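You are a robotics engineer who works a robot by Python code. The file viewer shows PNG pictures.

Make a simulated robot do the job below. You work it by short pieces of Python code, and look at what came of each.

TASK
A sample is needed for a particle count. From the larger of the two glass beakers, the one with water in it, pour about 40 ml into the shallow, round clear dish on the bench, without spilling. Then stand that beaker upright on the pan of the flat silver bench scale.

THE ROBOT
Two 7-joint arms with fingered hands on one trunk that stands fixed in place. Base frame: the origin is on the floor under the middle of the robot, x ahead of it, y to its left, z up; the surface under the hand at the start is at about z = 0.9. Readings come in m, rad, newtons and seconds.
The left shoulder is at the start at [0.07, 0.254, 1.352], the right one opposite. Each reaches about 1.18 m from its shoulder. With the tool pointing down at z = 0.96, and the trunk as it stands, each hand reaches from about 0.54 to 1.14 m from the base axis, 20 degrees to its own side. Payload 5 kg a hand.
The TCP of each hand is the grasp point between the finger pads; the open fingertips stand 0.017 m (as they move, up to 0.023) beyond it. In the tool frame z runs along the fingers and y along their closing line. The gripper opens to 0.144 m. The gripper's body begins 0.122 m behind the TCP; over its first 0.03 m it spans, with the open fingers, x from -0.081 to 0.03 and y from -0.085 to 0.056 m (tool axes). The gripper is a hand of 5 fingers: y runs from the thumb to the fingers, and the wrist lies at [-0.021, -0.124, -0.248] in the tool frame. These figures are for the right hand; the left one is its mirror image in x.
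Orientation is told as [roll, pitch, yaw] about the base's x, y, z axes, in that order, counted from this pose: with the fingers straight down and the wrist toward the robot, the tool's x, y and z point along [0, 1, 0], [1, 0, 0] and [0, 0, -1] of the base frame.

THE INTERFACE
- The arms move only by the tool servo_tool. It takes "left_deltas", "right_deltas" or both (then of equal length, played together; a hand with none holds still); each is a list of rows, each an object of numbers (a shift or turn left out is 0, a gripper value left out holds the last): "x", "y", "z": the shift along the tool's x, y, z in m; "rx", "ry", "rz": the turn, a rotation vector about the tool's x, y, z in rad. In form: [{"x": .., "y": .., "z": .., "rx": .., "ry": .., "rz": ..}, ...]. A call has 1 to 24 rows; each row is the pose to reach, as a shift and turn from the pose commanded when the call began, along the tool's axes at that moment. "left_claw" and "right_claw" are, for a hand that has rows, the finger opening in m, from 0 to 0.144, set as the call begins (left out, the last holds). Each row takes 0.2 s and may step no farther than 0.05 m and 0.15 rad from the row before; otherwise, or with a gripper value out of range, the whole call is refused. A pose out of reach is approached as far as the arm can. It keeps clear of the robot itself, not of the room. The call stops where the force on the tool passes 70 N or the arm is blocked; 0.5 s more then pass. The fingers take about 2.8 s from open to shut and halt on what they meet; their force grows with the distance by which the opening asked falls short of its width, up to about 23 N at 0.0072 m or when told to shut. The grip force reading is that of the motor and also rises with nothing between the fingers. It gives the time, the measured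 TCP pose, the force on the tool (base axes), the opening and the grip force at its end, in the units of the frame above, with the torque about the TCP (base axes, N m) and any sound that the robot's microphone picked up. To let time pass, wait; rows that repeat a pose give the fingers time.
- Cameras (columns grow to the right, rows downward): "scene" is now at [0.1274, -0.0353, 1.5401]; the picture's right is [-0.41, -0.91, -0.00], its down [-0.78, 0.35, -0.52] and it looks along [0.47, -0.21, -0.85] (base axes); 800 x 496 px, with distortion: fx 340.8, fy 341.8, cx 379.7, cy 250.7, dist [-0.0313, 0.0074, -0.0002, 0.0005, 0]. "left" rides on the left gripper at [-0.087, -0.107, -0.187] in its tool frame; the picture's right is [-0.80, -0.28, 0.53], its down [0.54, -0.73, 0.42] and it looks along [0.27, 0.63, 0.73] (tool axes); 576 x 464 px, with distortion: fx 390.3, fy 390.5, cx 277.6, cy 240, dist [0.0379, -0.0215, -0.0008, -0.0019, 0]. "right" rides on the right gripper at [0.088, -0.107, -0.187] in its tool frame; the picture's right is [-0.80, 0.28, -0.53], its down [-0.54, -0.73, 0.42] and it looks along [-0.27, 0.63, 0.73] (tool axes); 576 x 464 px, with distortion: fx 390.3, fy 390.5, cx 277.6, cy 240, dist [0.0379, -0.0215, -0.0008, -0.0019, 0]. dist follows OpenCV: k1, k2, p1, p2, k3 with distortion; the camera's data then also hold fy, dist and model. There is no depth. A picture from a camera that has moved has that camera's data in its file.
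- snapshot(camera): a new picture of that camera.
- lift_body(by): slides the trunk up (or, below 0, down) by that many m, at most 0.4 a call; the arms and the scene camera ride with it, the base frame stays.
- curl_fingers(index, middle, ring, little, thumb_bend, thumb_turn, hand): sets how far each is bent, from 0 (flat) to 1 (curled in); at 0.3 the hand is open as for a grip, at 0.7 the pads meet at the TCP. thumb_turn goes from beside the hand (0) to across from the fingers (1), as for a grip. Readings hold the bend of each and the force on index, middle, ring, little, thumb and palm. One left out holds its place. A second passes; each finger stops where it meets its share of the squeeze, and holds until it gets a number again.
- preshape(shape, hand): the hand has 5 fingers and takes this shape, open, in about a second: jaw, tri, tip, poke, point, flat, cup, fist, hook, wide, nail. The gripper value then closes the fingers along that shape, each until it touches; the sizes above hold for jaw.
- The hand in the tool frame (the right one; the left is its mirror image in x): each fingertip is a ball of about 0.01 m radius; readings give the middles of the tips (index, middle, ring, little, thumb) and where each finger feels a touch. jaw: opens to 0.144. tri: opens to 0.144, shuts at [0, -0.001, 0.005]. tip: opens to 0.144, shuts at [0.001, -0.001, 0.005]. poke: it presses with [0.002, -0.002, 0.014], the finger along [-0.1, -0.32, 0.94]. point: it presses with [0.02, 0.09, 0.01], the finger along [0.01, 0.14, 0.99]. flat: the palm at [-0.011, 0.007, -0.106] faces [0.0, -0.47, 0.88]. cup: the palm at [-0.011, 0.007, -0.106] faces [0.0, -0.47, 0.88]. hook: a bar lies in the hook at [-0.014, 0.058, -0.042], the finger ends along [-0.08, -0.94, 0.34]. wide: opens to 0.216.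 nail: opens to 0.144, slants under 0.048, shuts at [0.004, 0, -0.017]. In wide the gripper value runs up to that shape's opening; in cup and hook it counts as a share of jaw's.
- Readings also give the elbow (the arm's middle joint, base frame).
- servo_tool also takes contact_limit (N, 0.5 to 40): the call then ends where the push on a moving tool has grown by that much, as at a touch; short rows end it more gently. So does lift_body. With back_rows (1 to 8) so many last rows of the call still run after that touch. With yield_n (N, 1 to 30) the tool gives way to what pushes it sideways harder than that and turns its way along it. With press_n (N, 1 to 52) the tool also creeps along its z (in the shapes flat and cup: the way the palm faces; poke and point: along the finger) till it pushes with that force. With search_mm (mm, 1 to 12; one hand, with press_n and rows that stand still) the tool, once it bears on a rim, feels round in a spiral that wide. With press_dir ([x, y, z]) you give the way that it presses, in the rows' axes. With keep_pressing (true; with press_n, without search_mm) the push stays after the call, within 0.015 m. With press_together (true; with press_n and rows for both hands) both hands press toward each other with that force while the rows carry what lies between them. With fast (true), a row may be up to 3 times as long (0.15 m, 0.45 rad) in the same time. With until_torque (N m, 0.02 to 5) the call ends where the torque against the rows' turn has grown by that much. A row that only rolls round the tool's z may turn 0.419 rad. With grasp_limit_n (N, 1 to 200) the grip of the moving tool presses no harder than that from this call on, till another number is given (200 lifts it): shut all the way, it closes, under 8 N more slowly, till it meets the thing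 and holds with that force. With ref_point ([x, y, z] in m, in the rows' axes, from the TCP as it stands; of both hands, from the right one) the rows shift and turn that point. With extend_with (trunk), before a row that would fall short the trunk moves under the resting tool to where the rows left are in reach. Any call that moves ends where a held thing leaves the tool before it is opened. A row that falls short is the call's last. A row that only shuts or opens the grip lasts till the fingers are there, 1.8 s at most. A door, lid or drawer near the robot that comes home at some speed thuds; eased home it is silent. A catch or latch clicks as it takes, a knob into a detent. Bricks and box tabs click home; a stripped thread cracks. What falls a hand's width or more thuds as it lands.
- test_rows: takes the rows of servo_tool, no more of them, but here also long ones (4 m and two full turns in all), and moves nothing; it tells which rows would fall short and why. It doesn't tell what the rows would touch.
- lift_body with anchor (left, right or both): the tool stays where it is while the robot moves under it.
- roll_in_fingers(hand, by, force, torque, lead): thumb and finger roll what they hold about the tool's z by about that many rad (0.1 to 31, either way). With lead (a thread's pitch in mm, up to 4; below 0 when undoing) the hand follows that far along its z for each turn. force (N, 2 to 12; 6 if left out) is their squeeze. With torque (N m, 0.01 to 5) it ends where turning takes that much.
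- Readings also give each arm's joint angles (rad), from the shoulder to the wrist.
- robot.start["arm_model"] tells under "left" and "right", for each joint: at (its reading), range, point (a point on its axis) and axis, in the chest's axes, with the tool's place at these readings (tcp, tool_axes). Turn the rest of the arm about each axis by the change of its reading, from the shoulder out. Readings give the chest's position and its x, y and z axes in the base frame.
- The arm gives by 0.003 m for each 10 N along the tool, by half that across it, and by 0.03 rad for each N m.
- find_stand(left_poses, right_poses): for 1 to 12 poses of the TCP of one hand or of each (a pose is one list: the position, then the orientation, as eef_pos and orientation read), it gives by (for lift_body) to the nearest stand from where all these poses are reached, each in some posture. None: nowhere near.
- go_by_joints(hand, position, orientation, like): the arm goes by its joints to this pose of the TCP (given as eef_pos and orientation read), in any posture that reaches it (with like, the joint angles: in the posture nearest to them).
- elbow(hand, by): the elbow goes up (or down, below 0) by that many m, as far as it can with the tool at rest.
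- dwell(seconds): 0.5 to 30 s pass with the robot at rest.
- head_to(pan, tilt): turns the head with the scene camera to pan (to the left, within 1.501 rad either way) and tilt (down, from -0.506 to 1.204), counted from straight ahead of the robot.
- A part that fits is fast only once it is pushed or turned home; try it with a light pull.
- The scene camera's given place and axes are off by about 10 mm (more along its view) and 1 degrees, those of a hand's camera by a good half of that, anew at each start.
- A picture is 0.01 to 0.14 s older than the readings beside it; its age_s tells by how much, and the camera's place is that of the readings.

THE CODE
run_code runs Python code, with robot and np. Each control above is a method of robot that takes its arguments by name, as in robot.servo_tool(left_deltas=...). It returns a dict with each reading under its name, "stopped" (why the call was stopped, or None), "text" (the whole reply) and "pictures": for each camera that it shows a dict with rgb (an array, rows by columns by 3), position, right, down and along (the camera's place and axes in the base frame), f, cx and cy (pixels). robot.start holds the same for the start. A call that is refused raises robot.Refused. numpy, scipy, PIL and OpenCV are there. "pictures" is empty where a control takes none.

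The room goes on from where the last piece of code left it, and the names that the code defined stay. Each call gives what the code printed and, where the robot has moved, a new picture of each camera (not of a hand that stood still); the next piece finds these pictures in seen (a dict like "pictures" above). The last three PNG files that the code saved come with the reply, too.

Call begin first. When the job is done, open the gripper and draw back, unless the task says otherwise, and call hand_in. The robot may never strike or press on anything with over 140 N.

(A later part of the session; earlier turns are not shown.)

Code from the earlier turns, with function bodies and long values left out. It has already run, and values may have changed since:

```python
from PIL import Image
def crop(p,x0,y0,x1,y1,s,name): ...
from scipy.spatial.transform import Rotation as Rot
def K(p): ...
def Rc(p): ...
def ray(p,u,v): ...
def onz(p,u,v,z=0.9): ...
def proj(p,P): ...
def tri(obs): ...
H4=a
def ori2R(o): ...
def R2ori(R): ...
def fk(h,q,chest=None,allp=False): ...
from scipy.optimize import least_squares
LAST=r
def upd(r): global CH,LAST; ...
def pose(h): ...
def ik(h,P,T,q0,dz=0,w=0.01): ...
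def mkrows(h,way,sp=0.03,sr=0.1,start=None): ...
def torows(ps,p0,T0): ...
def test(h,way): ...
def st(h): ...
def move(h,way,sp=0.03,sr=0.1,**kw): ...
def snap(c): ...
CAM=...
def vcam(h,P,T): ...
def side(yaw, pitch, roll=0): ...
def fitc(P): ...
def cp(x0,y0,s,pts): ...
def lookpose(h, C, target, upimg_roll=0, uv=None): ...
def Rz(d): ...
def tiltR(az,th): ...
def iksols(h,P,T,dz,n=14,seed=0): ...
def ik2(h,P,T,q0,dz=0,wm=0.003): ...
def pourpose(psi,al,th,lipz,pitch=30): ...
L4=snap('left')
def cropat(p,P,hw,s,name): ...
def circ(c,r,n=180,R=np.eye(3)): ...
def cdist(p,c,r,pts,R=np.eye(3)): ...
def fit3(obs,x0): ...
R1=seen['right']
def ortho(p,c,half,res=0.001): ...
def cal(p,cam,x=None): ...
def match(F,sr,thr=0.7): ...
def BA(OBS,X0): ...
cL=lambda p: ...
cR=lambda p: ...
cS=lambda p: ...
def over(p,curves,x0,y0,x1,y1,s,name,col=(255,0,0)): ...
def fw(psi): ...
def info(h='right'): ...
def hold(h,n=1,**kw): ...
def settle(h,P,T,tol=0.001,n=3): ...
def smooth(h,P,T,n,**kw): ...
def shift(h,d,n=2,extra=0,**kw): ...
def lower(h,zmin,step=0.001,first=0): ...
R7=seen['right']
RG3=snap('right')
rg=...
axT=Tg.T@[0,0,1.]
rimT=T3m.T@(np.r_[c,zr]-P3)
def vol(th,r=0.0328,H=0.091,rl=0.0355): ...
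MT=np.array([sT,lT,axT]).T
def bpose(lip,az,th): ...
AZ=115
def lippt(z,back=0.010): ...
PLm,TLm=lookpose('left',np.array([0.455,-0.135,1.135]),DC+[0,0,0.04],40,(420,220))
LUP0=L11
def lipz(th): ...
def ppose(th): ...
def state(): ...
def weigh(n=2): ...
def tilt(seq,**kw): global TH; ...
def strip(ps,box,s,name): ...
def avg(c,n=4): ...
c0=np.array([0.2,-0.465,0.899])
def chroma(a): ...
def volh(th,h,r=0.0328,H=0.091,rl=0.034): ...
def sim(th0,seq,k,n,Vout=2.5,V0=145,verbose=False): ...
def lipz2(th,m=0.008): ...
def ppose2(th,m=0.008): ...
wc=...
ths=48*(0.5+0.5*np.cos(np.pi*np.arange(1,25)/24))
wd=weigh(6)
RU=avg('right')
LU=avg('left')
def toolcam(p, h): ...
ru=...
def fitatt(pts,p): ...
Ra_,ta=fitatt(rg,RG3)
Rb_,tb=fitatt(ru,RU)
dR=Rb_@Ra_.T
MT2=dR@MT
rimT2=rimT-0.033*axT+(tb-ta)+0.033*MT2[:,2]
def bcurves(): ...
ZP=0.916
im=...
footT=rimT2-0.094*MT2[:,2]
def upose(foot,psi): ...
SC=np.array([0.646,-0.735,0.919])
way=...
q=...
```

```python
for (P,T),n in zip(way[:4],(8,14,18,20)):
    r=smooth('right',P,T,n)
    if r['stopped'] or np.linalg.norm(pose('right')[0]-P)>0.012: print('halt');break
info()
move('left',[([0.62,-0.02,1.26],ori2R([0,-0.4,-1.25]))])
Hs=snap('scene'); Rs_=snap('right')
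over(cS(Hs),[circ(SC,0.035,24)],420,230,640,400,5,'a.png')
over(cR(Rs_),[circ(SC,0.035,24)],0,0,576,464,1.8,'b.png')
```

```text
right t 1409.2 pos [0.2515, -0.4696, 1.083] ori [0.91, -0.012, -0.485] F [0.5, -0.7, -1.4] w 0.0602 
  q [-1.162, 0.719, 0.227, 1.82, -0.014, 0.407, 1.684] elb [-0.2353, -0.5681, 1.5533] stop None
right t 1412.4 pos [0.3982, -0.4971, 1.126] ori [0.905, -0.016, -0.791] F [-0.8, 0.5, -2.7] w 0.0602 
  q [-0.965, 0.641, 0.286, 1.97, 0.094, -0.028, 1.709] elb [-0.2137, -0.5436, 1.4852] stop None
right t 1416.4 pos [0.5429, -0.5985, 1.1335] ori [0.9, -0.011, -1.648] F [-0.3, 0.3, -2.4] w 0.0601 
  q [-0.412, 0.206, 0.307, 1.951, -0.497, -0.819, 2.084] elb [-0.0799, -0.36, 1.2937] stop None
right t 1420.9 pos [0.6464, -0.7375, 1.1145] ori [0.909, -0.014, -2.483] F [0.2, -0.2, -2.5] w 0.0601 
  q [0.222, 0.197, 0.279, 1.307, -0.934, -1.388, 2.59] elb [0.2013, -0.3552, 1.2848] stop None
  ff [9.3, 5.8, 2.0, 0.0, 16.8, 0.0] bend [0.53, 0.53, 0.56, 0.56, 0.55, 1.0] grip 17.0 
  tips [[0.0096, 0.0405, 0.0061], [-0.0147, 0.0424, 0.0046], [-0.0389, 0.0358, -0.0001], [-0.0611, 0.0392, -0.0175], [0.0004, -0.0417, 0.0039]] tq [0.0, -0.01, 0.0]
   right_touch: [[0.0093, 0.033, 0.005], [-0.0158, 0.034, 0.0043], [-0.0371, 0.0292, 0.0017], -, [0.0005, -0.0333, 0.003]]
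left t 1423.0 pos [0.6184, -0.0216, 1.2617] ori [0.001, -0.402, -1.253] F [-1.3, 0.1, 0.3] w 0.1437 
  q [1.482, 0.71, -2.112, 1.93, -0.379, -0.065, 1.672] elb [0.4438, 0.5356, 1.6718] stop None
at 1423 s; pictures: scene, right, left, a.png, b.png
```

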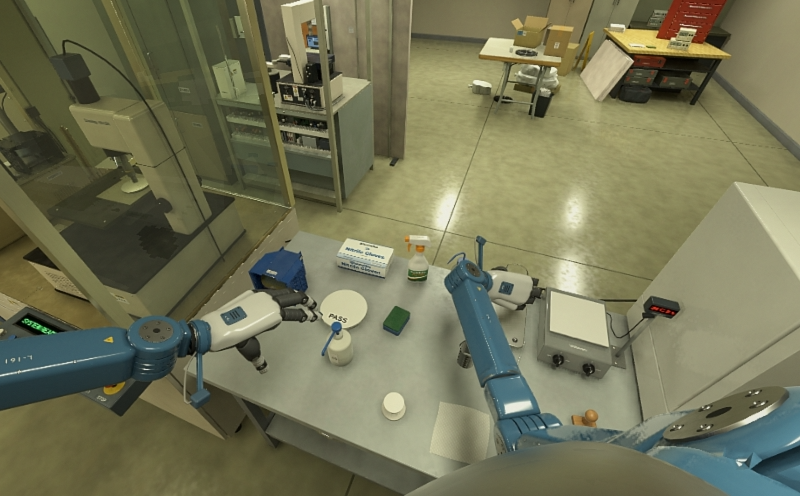

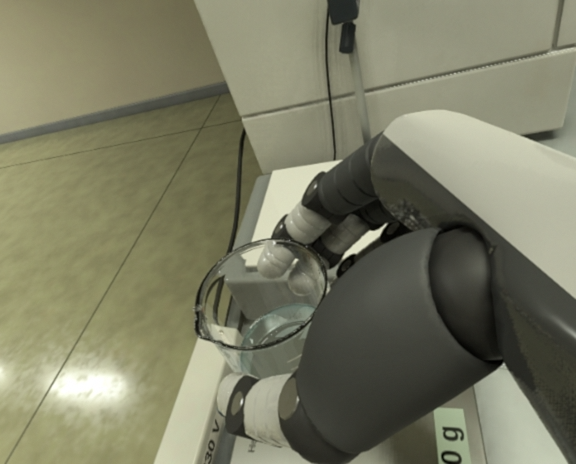

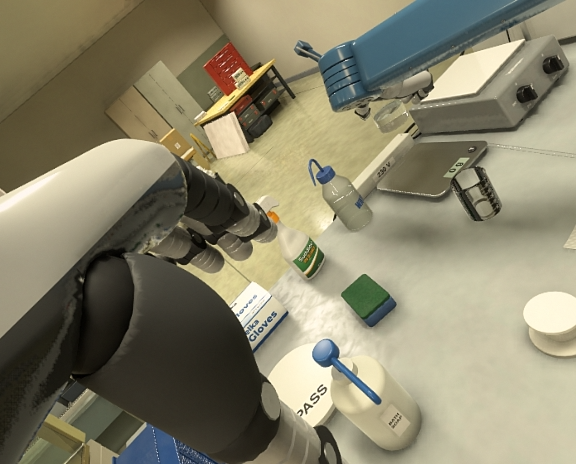

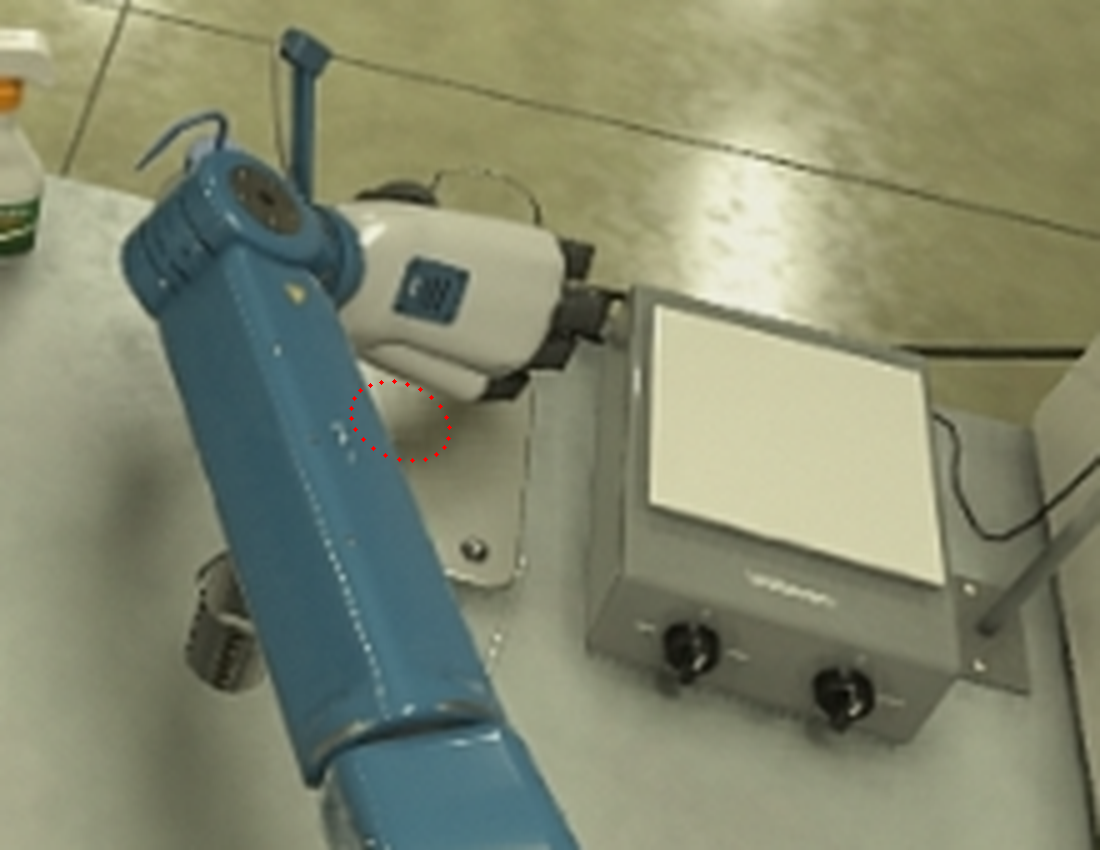

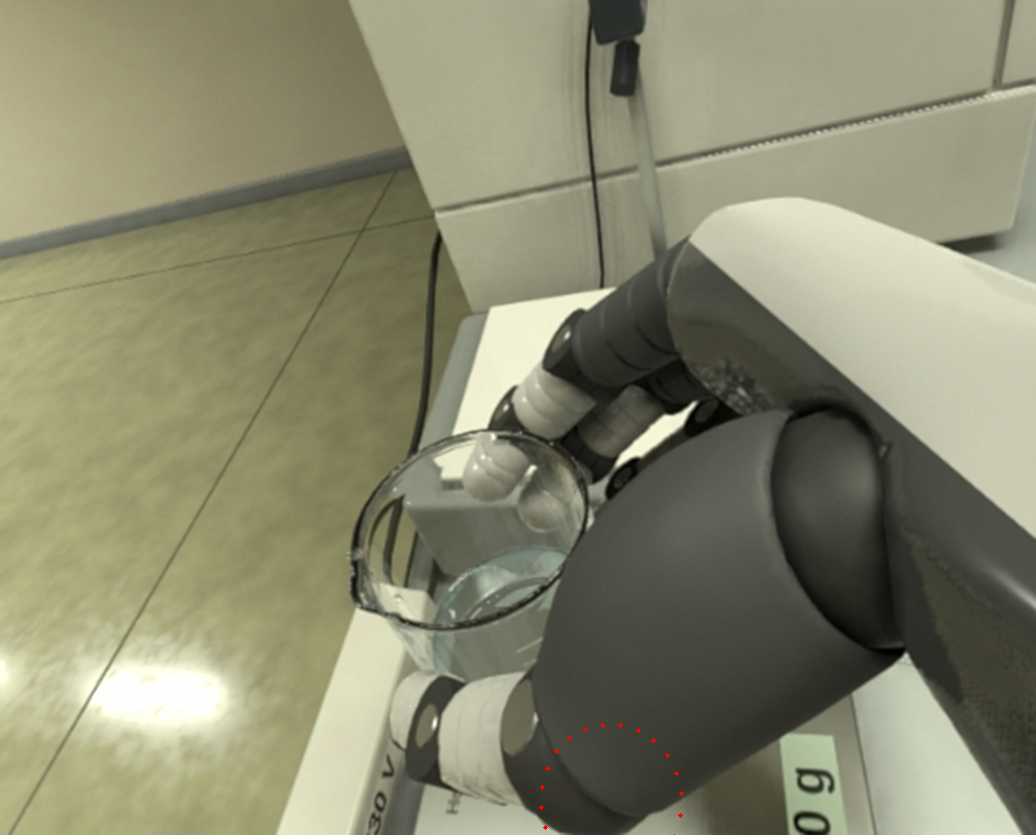

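```python
P,T=upose(SC+[0,0,0.06],-52); smooth('right',P,T,10,contact_limit=4)
if not LAST['stopped']:
    P,T=upose(SC+[0,0,0.014],-52); smooth('right',P,T,12,contact_limit=3)
if not LAST['stopped']: settle('right',P,T,tol=0.002)
info()
Rs_=avg('right',2);Ls_=avg('left',2)
strip([Rs_],(170,225,345,395),5,'a.png')
u,v=proj(cL(Ls_),SC+[0,0,0.05])[0].astype(int); over(cL(Ls_),bcurves()+[circ(SC,0.035,24)],u-70,v-60,u+70,v+60,7,'b.png')
```

```text
right t 1426.6 pos [0.6465, -0.7351, 1.0426] ori [0.902, -0.017, -2.472] F [-0.6, 0.6, -2.6] w 0.0601 
  q [0.243, 0.204, 0.251, 1.115, -0.955, -1.302, 2.733] elb [0.2111, -0.3577, 1.2899] stop None
right t 1429.6 pos [0.6484, -0.7361, 0.9961] ori [0.907, -0.008, -2.482] F [-0.2, -1.0, -2.2] w 0.0601 
  q [0.291, 0.209, 0.239, 0.937, -0.988, -1.236, 2.861] elb [0.2329, -0.3594, 1.2981] stop None
right t 1433.9 pos [0.6474, -0.7352, 0.9966] ori [0.901, -0.012, -2.477] F [0.3, -0.4, -0.9] w 0.0601 
  q [0.29, 0.209, 0.237, 0.941, -0.99, -1.237, 2.85] elb [0.2334, -0.3584, 1.2945] stop None
  ff [9.0, 6.5, 2.1, 0.0, 16.9, 0.0] bend [0.53, 0.53, 0.56, 0.56, 0.55, 1.0] grip 16.7 
  tips [[0.0084, 0.0405, 0.0058], [-0.0161, 0.0418, 0.0051], [-0.0389, 0.0358, -0.0001], [-0.0611, 0.0392, -0.0175], [-0.0001, -0.0419, 0.0037]] tq [0.02, 0.0, -0.01]
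   right_touch: [[0.0085, 0.0334, 0.0052], [-0.017, 0.0348, 0.0042], [-0.0377, 0.0285, 0.0019], -, [-0.0009, -0.034, 0.0036]]
at 1434 s; pictures: scene, right, a.png, b.png
```

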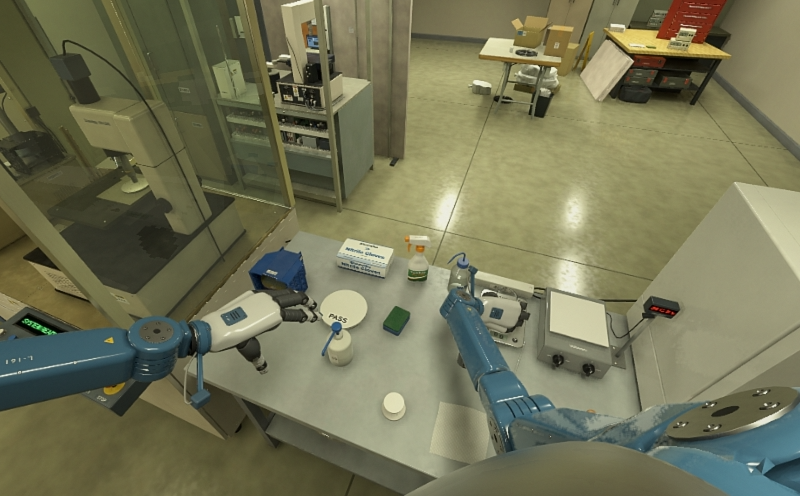

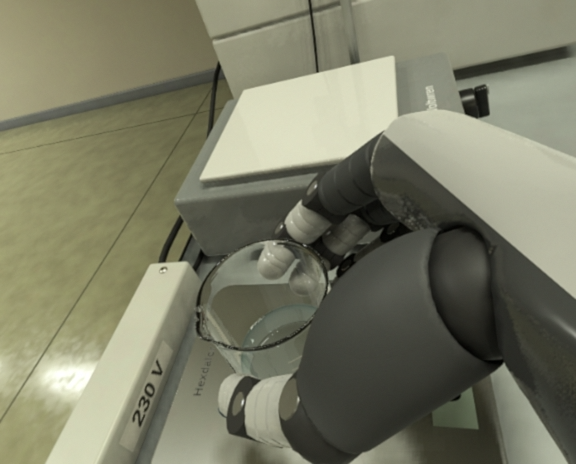

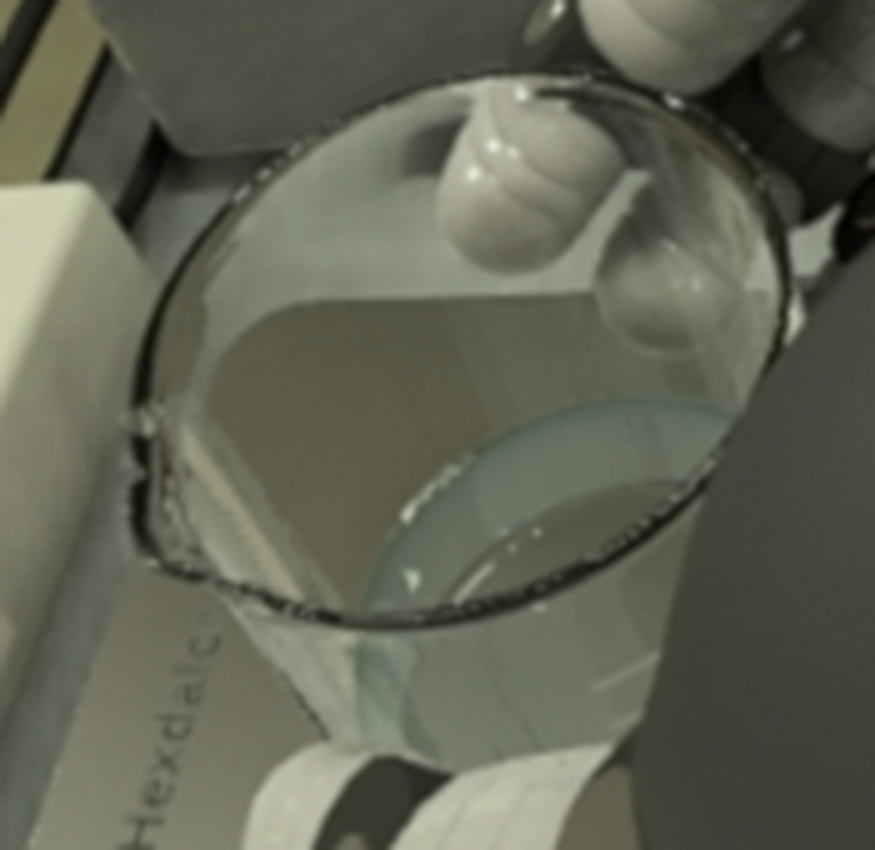

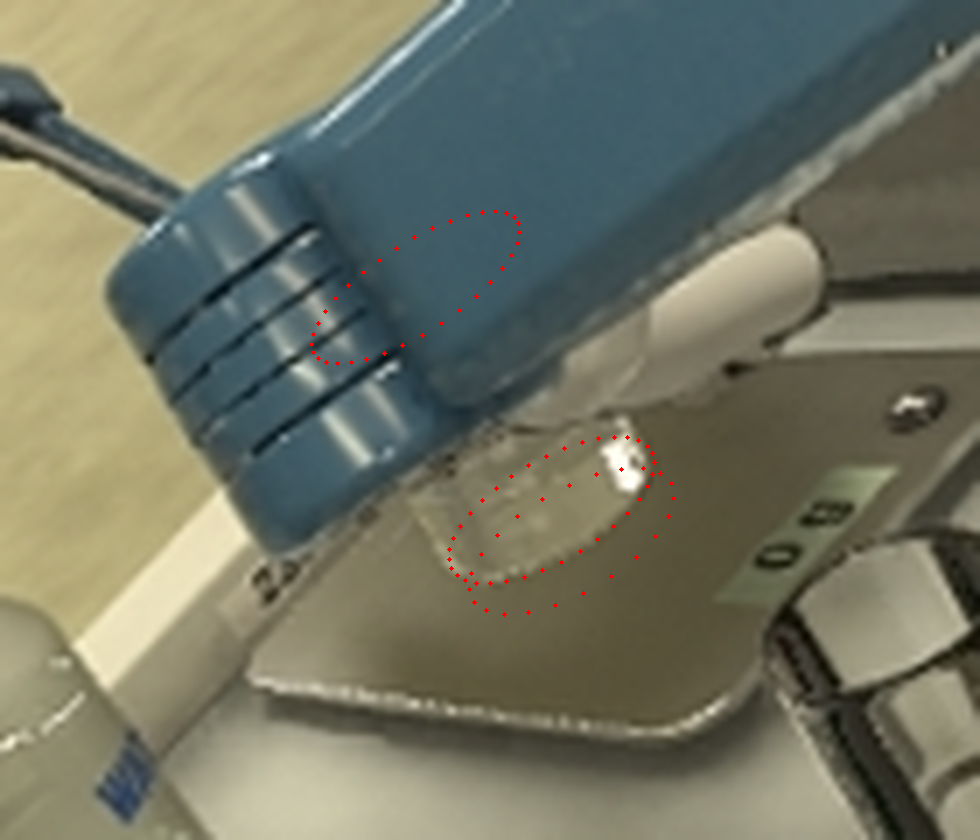

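```python
rs2=cp(170,225,5,[(143,360),(185,262),(285,158),(400,98),(520,74),(640,88),(740,160),(785,270),(770,375),(700,480),(600,553),(490,603),(380,626)])
Rc_,tc_=fitatt(rs2,Rs_); dR=Rc_@Ra_.T; print(np.degrees(Rot.from_matrix(dR).as_rotvec()))
MT2=dR@MT; rimT2=rimT-0.033*axT+(tc_-ta)+0.033*MT2[:,2]; footT=rimT2-0.094*MT2[:,2]
P,T=upose(SC+[0,0,0.008],-52); smooth('right',P,T,6,contact_limit=3)
ok=lower('right',P[2]-0.016,0.0012); print(ok); st('right'); info()
Ls_=avg('left',2); over(cL(Ls_),[],u-70,v-60,u+70,v+60,7,'b.png')
```

```text
[0.5768 7.4682 0.8822] [-0.0042 -0.0006  0.0012] 0.515256076039901
[1.1868 7.0794 1.7272]
right t 1435.3 pos [0.6476, -0.7383, 0.9915] ori [0.889, -0.032, -2.476] F [-0.4, -0.6, -2.6] w 0.0601 
  q [0.304, 0.216, 0.234, 0.904, -0.995, -1.236, 2.85] elb [0.2381, -0.3618, 1.2996] stop None
0.9915 [-0.13, 0.01, -2.13]
0.9908 [-0.27, -0.07, -2.3]
0.9891 [0.03, -0.13, -1.98]
0.9882 [-0.08, 0.13, -1.97]
0.9871 [-0.26, 0.08, -1.83]
0.9867 [0.04, -0.11, -2.14]
0.985 [0.18, 0.05, -2.07]
0.9837 [0.12, 0.02, -2.09]
0.9824 [0.18, 0.1, -1.98]
0.9816 [0.09, -0.24, -1.64]
0.9801 [-0.38, 0.19, 2.18]
True
right t 1451.0 pos [0.6468, -0.7391, 0.9801] ori [0.889, -0.032, -2.477] F [0.5, 0.0, 2.5] w 0.0613 
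  q [0.321, 0.22, 0.227, 0.852, -1.005, -1.218, 2.883] elb [0.2445, -0.3644, 1.3016] stop None
  ff [9.8, 4.7, 2.5, 0.0, 16.3, 0.1] bend [0.53, 0.53, 0.56, 0.56, 0.54, 1.0] grip 17.2 
  tips [[0.0088, 0.0404, 0.0056], [-0.0159, 0.0421, 0.0048], [-0.0395, 0.0359, -0.0006], [-0.0611, 0.0392, -0.0175], [0.0007, -0.0418, 0.0043]] tq [-0.03, 0.02, -0.03]
   left_mean force: [-0.17, 0.25, 0.15]
   right_mean force: [-0.38, 0.19, 2.18]
   right_touch: [[0.0078, 0.0335, 0.0043], [-0.0157, 0.0336, 0.0031], [-0.0367, 0.0278, 0.0015], -, [-0.0002, -0.0339, 0.0028]]
at 1451 s; pictures: scene, right, b.png
```

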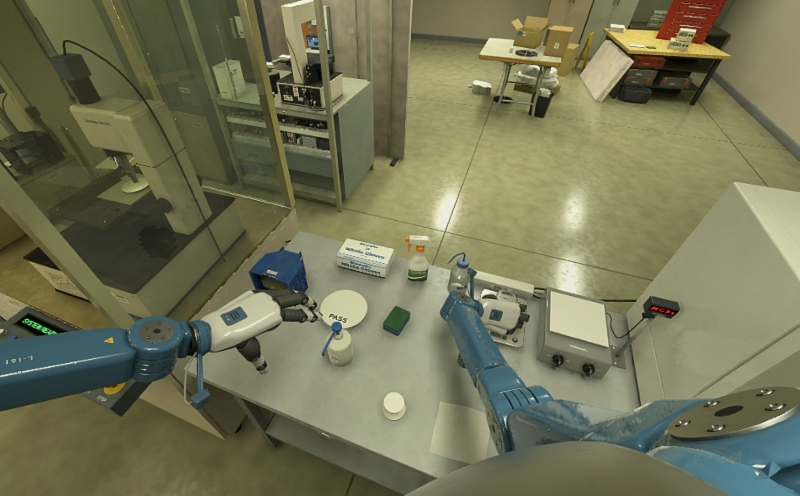

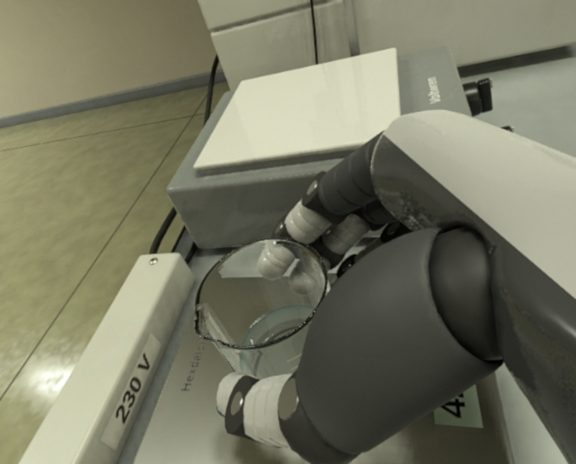

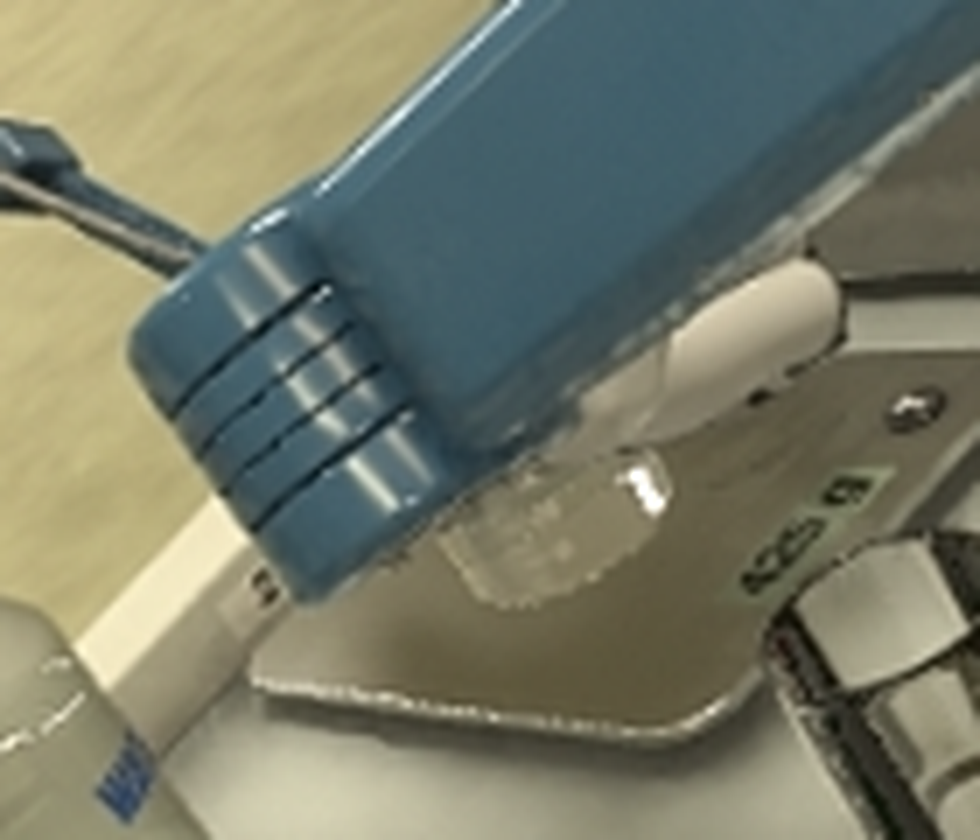

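```python
hold('right',4,right_claw=0.0,grasp_limit_n=3); info()
hold('right',5,right_claw=0.078); hold('right',5,right_claw=0.102); info()
p,T=pose('right')
smooth('right',p-0.025*fw(-52)+[0,0,0.05],T,10,contact_limit=3); info()
if not LAST['stopped']: smooth('right',p-0.07*fw(-52)+[0,0,0.16],T,12)
Ls_=avg('left',2); over(cL(Ls_),[],u-70,v-60,u+70,v+60,7,'b.png')
```

```text
ff [3.1, 1.3, 0.6, 0.0, 4.2, 0.0] bend [0.53, 0.52, 0.56, 0.56, 0.53, 1.0] grip 3.4 
  tips [[0.0088, 0.0404, 0.0056], [-0.0155, 0.0424, 0.0044], [-0.0373, 0.0367, -0.0006], [-0.0611, 0.0392, -0.0175], [0.0003, -0.0439, 0.0052]] tq [0.0, -0.06, -0.02]
   left_mean force: [0.26, -0.13, 0.0]
   right_mean force: [-0.32, -0.18, 2.37]
   right_touch: [[0.0076, 0.0324, 0.0045], [-0.0161, 0.0336, 0.004], [-0.0361, 0.0275, 0.0013], -, [-0.0004, -0.0348, 0.0029]]
  ff [0.0, 0.1, 0.0, 0.0, 0.1, 0.0] bend [0.42, 0.42, 0.42, 0.42, 0.42, 0.99] grip 0.1 
  tips [[0.0086, 0.0601, 0.0062], [-0.0161, 0.0607, 0.0052], [-0.0393, 0.0617, 0.0002], [-0.0605, 0.0639, -0.0193], [-0.0002, -0.0619, 0.0037]] tq [0.01, 0.01, -0.02]
   left_mean force: [0.07, 0.03, 0.12]
   right_mean force: [-0.06, -0.01, -0.19]
right t 1459.9 pos [0.6318, -0.72, 1.0282] ori [0.889, -0.03, -2.477] F [0.0, -0.2, 0.7] w 0.1018 
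  q [0.22, 0.18, 0.253, 1.126, -0.976, -1.312, 2.738] elb [0.2021, -0.3481, 1.2818] stop None
  ff [0.1, 0.0, 0.0, 0.0, 0.0, 0.0] bend [0.42, 0.42, 0.42, 0.42, 0.42, 0.99] grip 0.1 
  tips [[0.0086, 0.0601, 0.0062], [-0.0161, 0.0607, 0.0052], [-0.0393, 0.0617, 0.0002], [-0.0605, 0.0639, -0.0193], [-0.0002, -0.0619, 0.0037]] tq [-0.01, -0.03, -0.01]
right t 1463.3 pos [0.6045, -0.6829, 1.1429] ori [0.889, -0.032, -2.477] F [0.1, -0.4, 0.3] w 0.1018 
  q [0.099, 0.176, 0.215, 1.543, -0.908, -1.534, 2.524] elb [0.1508, -0.3441, 1.2675] stop None
at 1463 s; pictures: scene, right, b.png
```

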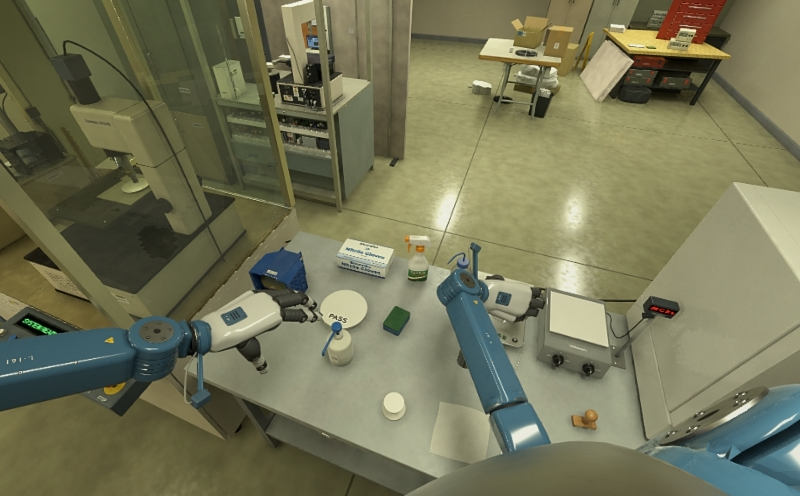

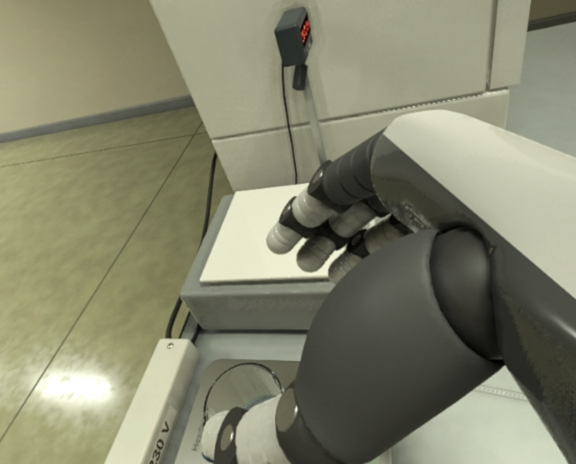

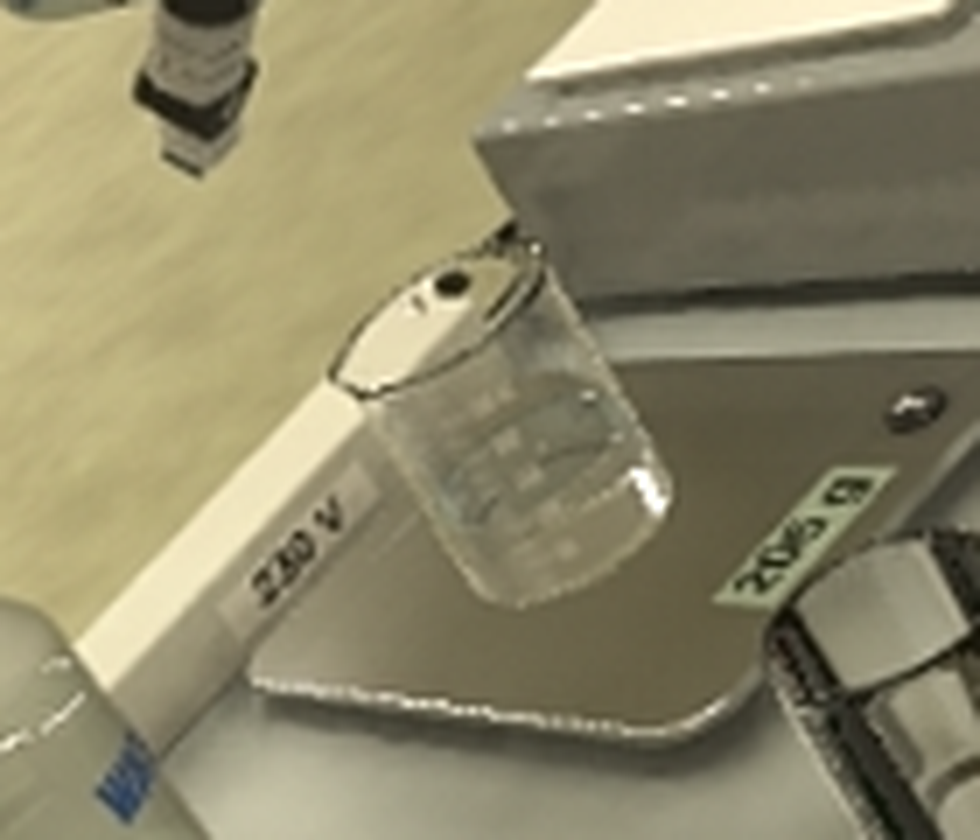

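```python
w=[([0.52,-0.62,1.2],side(-20,50)),([0.45,-0.70,1.2],side(15,60))]
print(proj(vcam('right',*w[1]),[SC,[0.576,-0.675,0.917]]),test('right',w))
move('right',w,right_claw=0.144,sp=0.02); upd(robot.dwell(seconds=2))
Rf=avg('right',2); crop(Rf,0,100,380,464,2.6,'a.png')
wl=[([0.45,-0.08,1.24],ori2R([0,-0.2,-1.8])),([0.36,-0.28,1.12],ori2R([0,0,-1.95]))]
t=test('left',wl); print(t)
if 'every row' in t:
    move('left',wl,sp=0.025); upd(robot.dwell(seconds=1)); Lf=avg('left',3)
    u_,v_=proj(cL(Lf),[0.21,-0.46,0.9])[0].astype(int); crop(Lf,u_-110,v_-90,u_+110,v_+110,4.5,'b.png')
    Image.fromarray(np.hstack([ortho(cL(L4),c0,0.16,0.0004),ortho(cL(Lf),c0,0.16,0.0004)])).save('c.png')
```

```text
[[153.3357 329.5713]
 [162.3085 398.9516]] every row is in reach
right fingertips at the last pose, as now bent (base frame): [[0.475, -0.756, 1.198], [0.454, -0.763, 1.186], [0.432, -0.77, 1.179], [0.407, -0.779, 1.185], [0.435, -0.64, 1.195]]
right t 1466.4 pos [0.4493, -0.7019, 1.2007] ori [0.518, -0.004, -1.302] F [-0.6, 0.3, 0.1] w 0.1352 
  q [-0.782, 0.7, 0.552, 2.065, 0.258, -0.922, 1.656] elb [-0.1523, -0.5695, 1.4561] stop None
every row is in reach
left fingertips at the last pose, as now bent (base frame): [[0.324, -0.353, 1.114], [0.347, -0.363, 1.113], [0.368, -0.372, 1.119], [0.39, -0.377, 1.146], [0.393, -0.203, 1.116]]
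left t 1474.5 pos [0.3631, -0.2816, 1.1205] ori [0.002, 0.003, -1.947] F [-0.7, 0.4, -0.1] w 0.1437 
  q [1.62, -0.332, -2.473, 1.682, 0.122, -0.054, 1.44] elb [0.5056, 0.0821, 1.716] stop None
at 1477 s; pictures: scene, right, left, a.png, b.png, c.png
```

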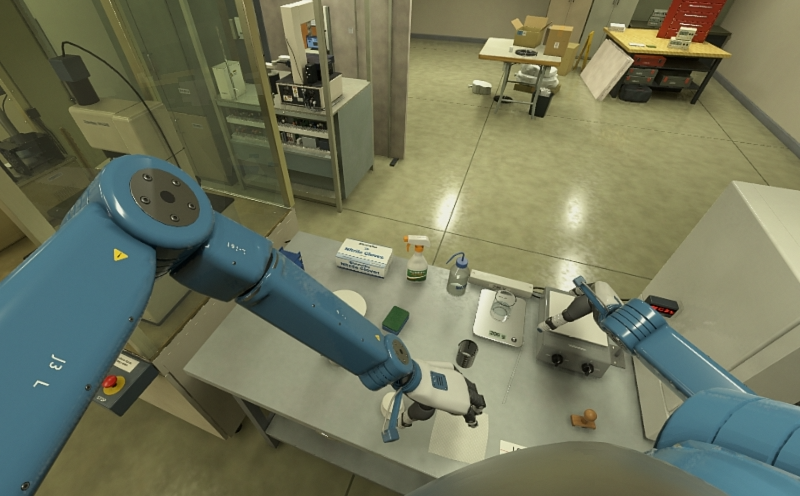

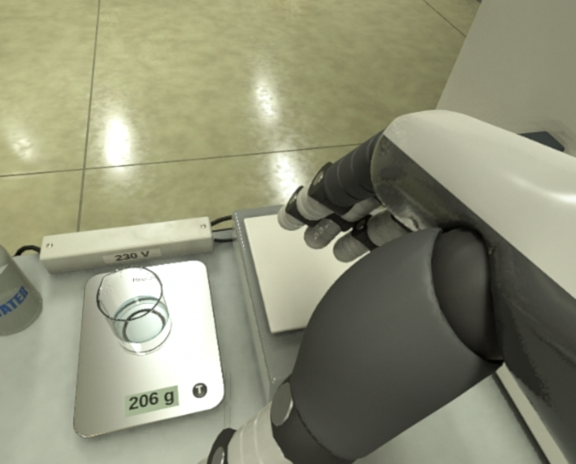

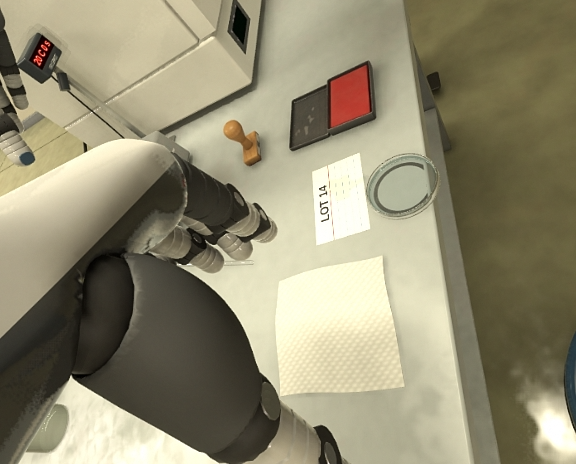

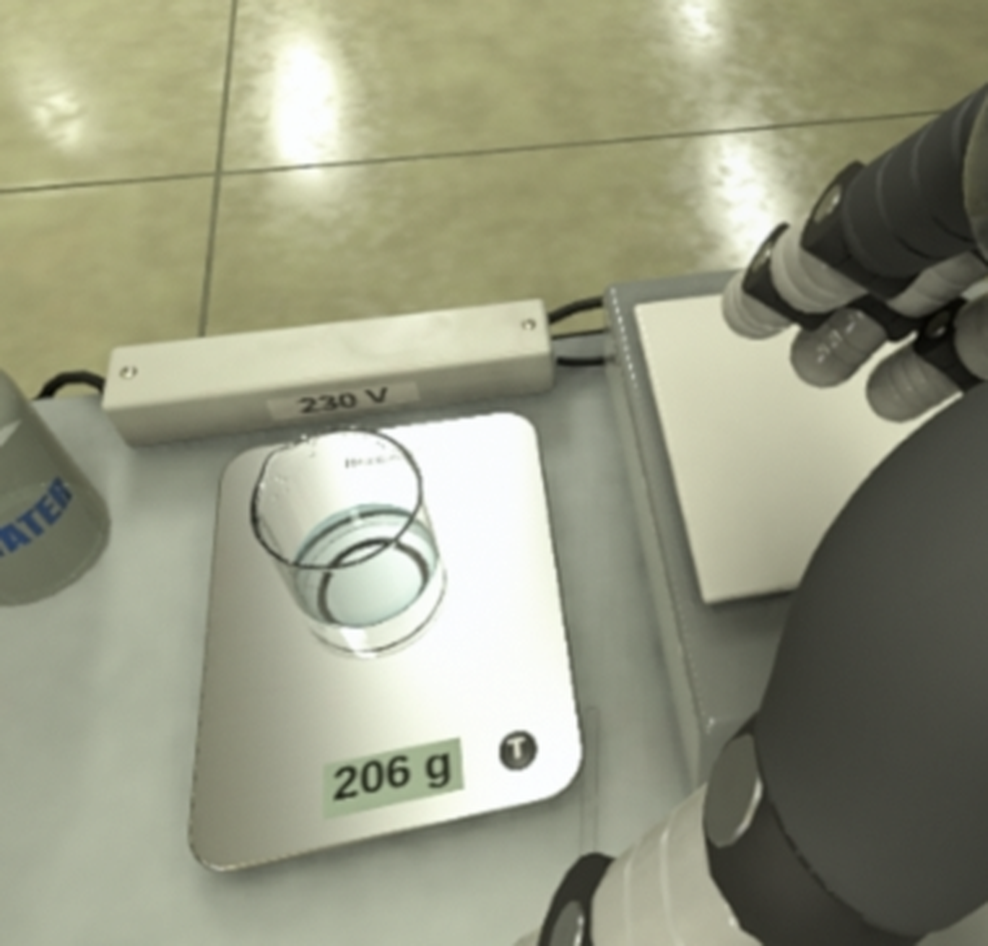

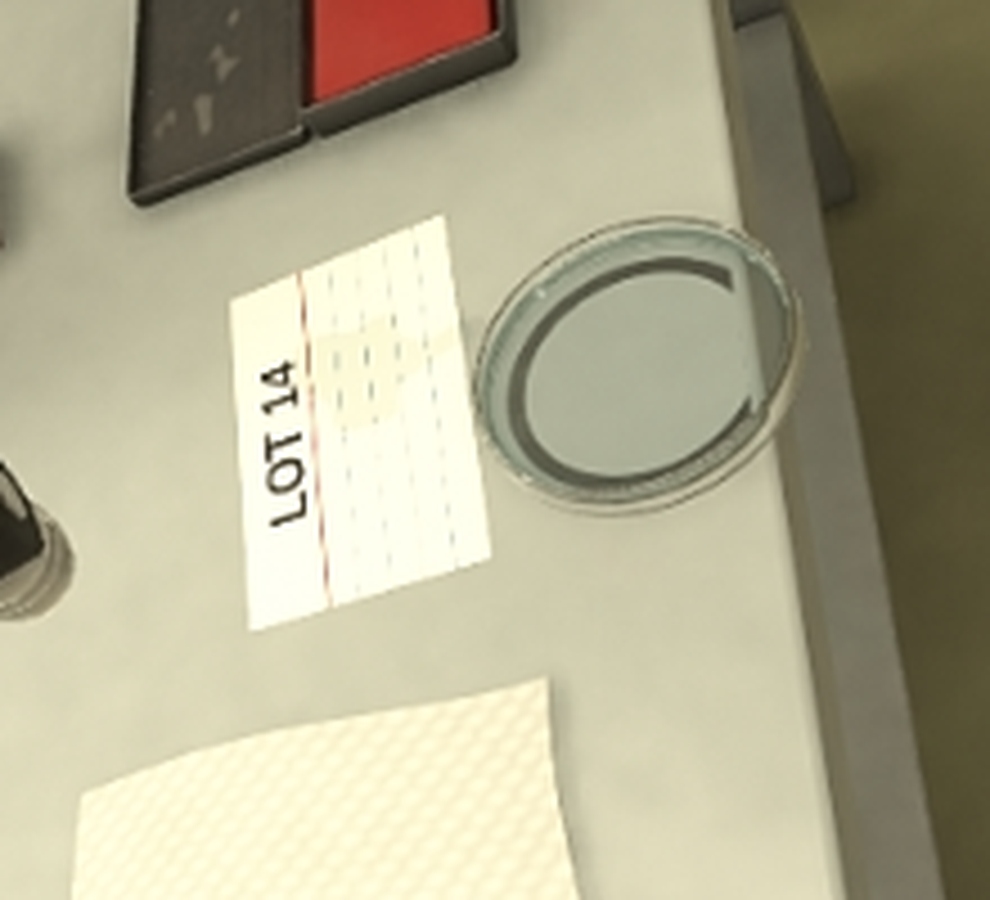

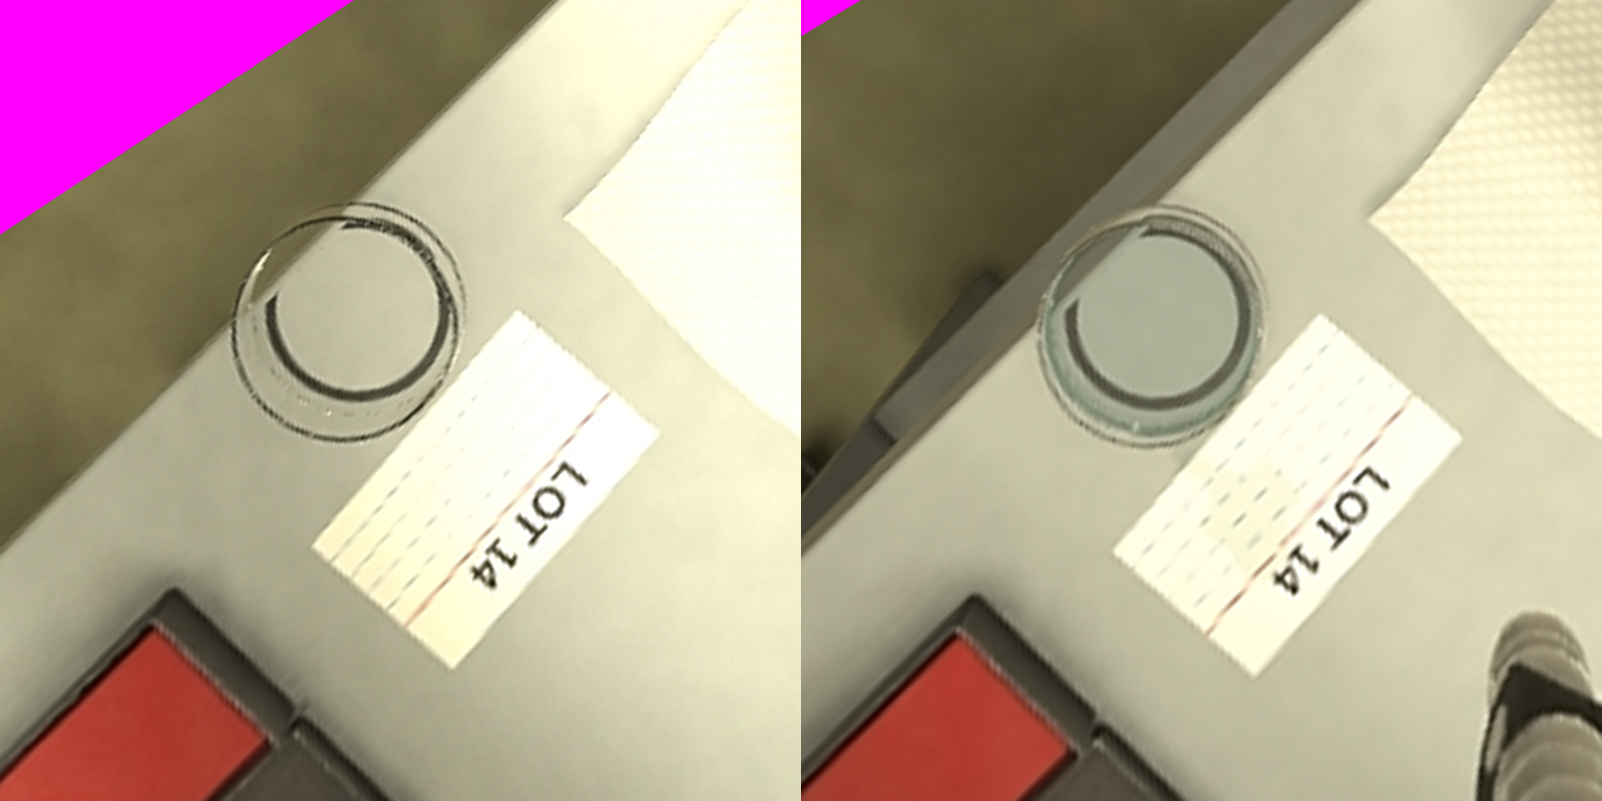

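```python
move('left',[([0.45,-0.08,1.26],ori2R([0,-0.2,-1.8])),([0.50,0.10,1.30],ori2R([0,-0.2,-1.2]))],sp=0.025)
upd(robot.dwell(seconds=2)); Hf=snap('scene'); crop(Hf,230,210,680,480,3,'a.png'); st('right')
```

```text
left t 1483.4 pos [0.4998, 0.1014, 1.2982] ori [-0.004, -0.202, -1.197] F [0.7, -0.6, 0.0] w 0.1437 
  q [1.794, 0.929, -2.419, 2.293, 0.363, -0.223, 0.967] elb [0.3661, 0.6127, 1.7657] stop None
right t 1485.6 pos [0.4499, -0.7024, 1.2] ori [0.519, -0.008, -1.308] F [-0.2, -0.4, 0.4] w 0.1352 
  q [-0.782, 0.703, 0.545, 2.059, 0.246, -0.915, 1.672] elb [-0.152, -0.569, 1.4599] stop None
at 1486 s; pictures: scene, left, a.png
```

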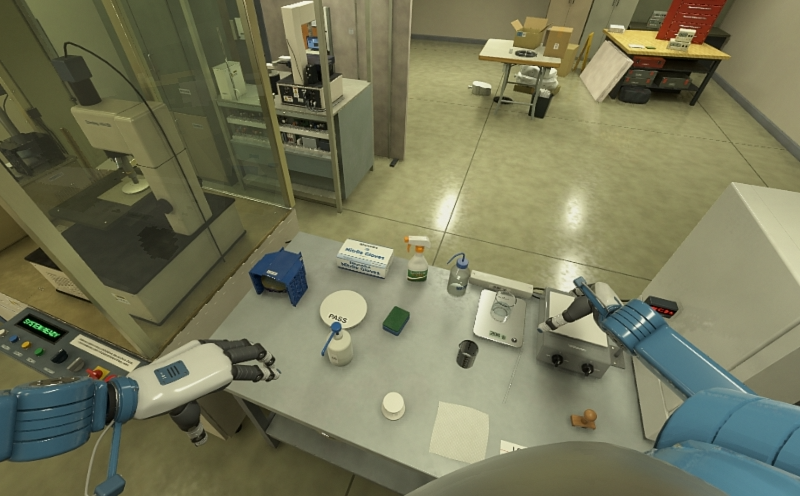

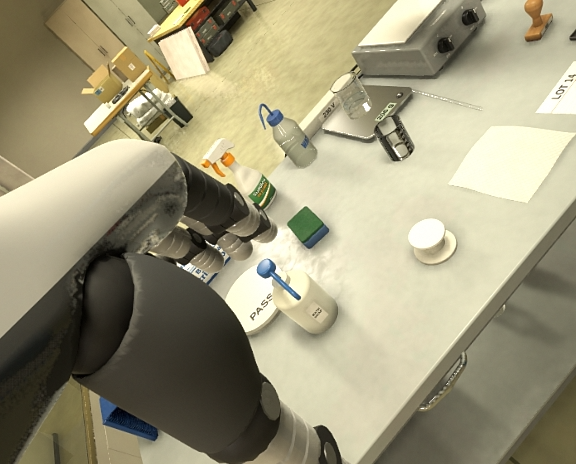

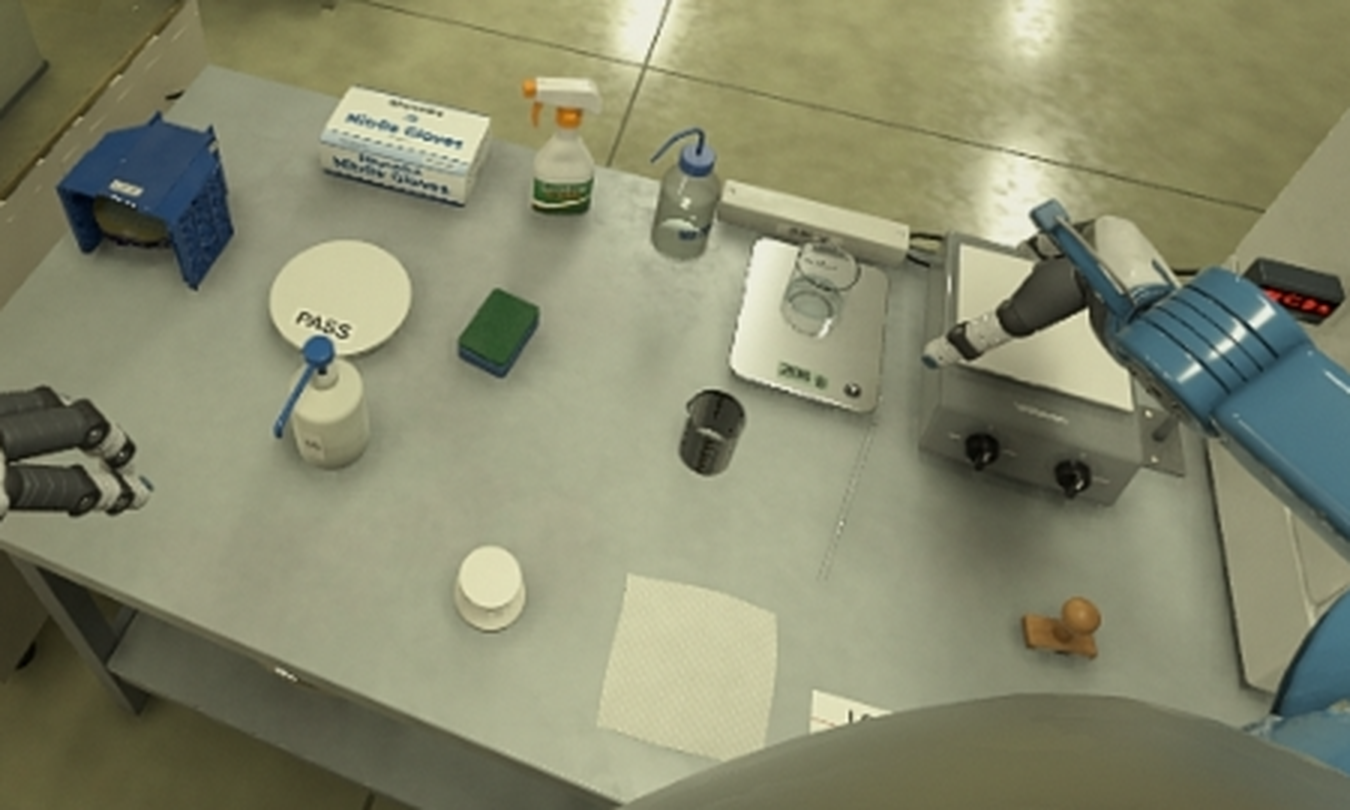

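Request:
hand_in()

```text
Handed in.
```

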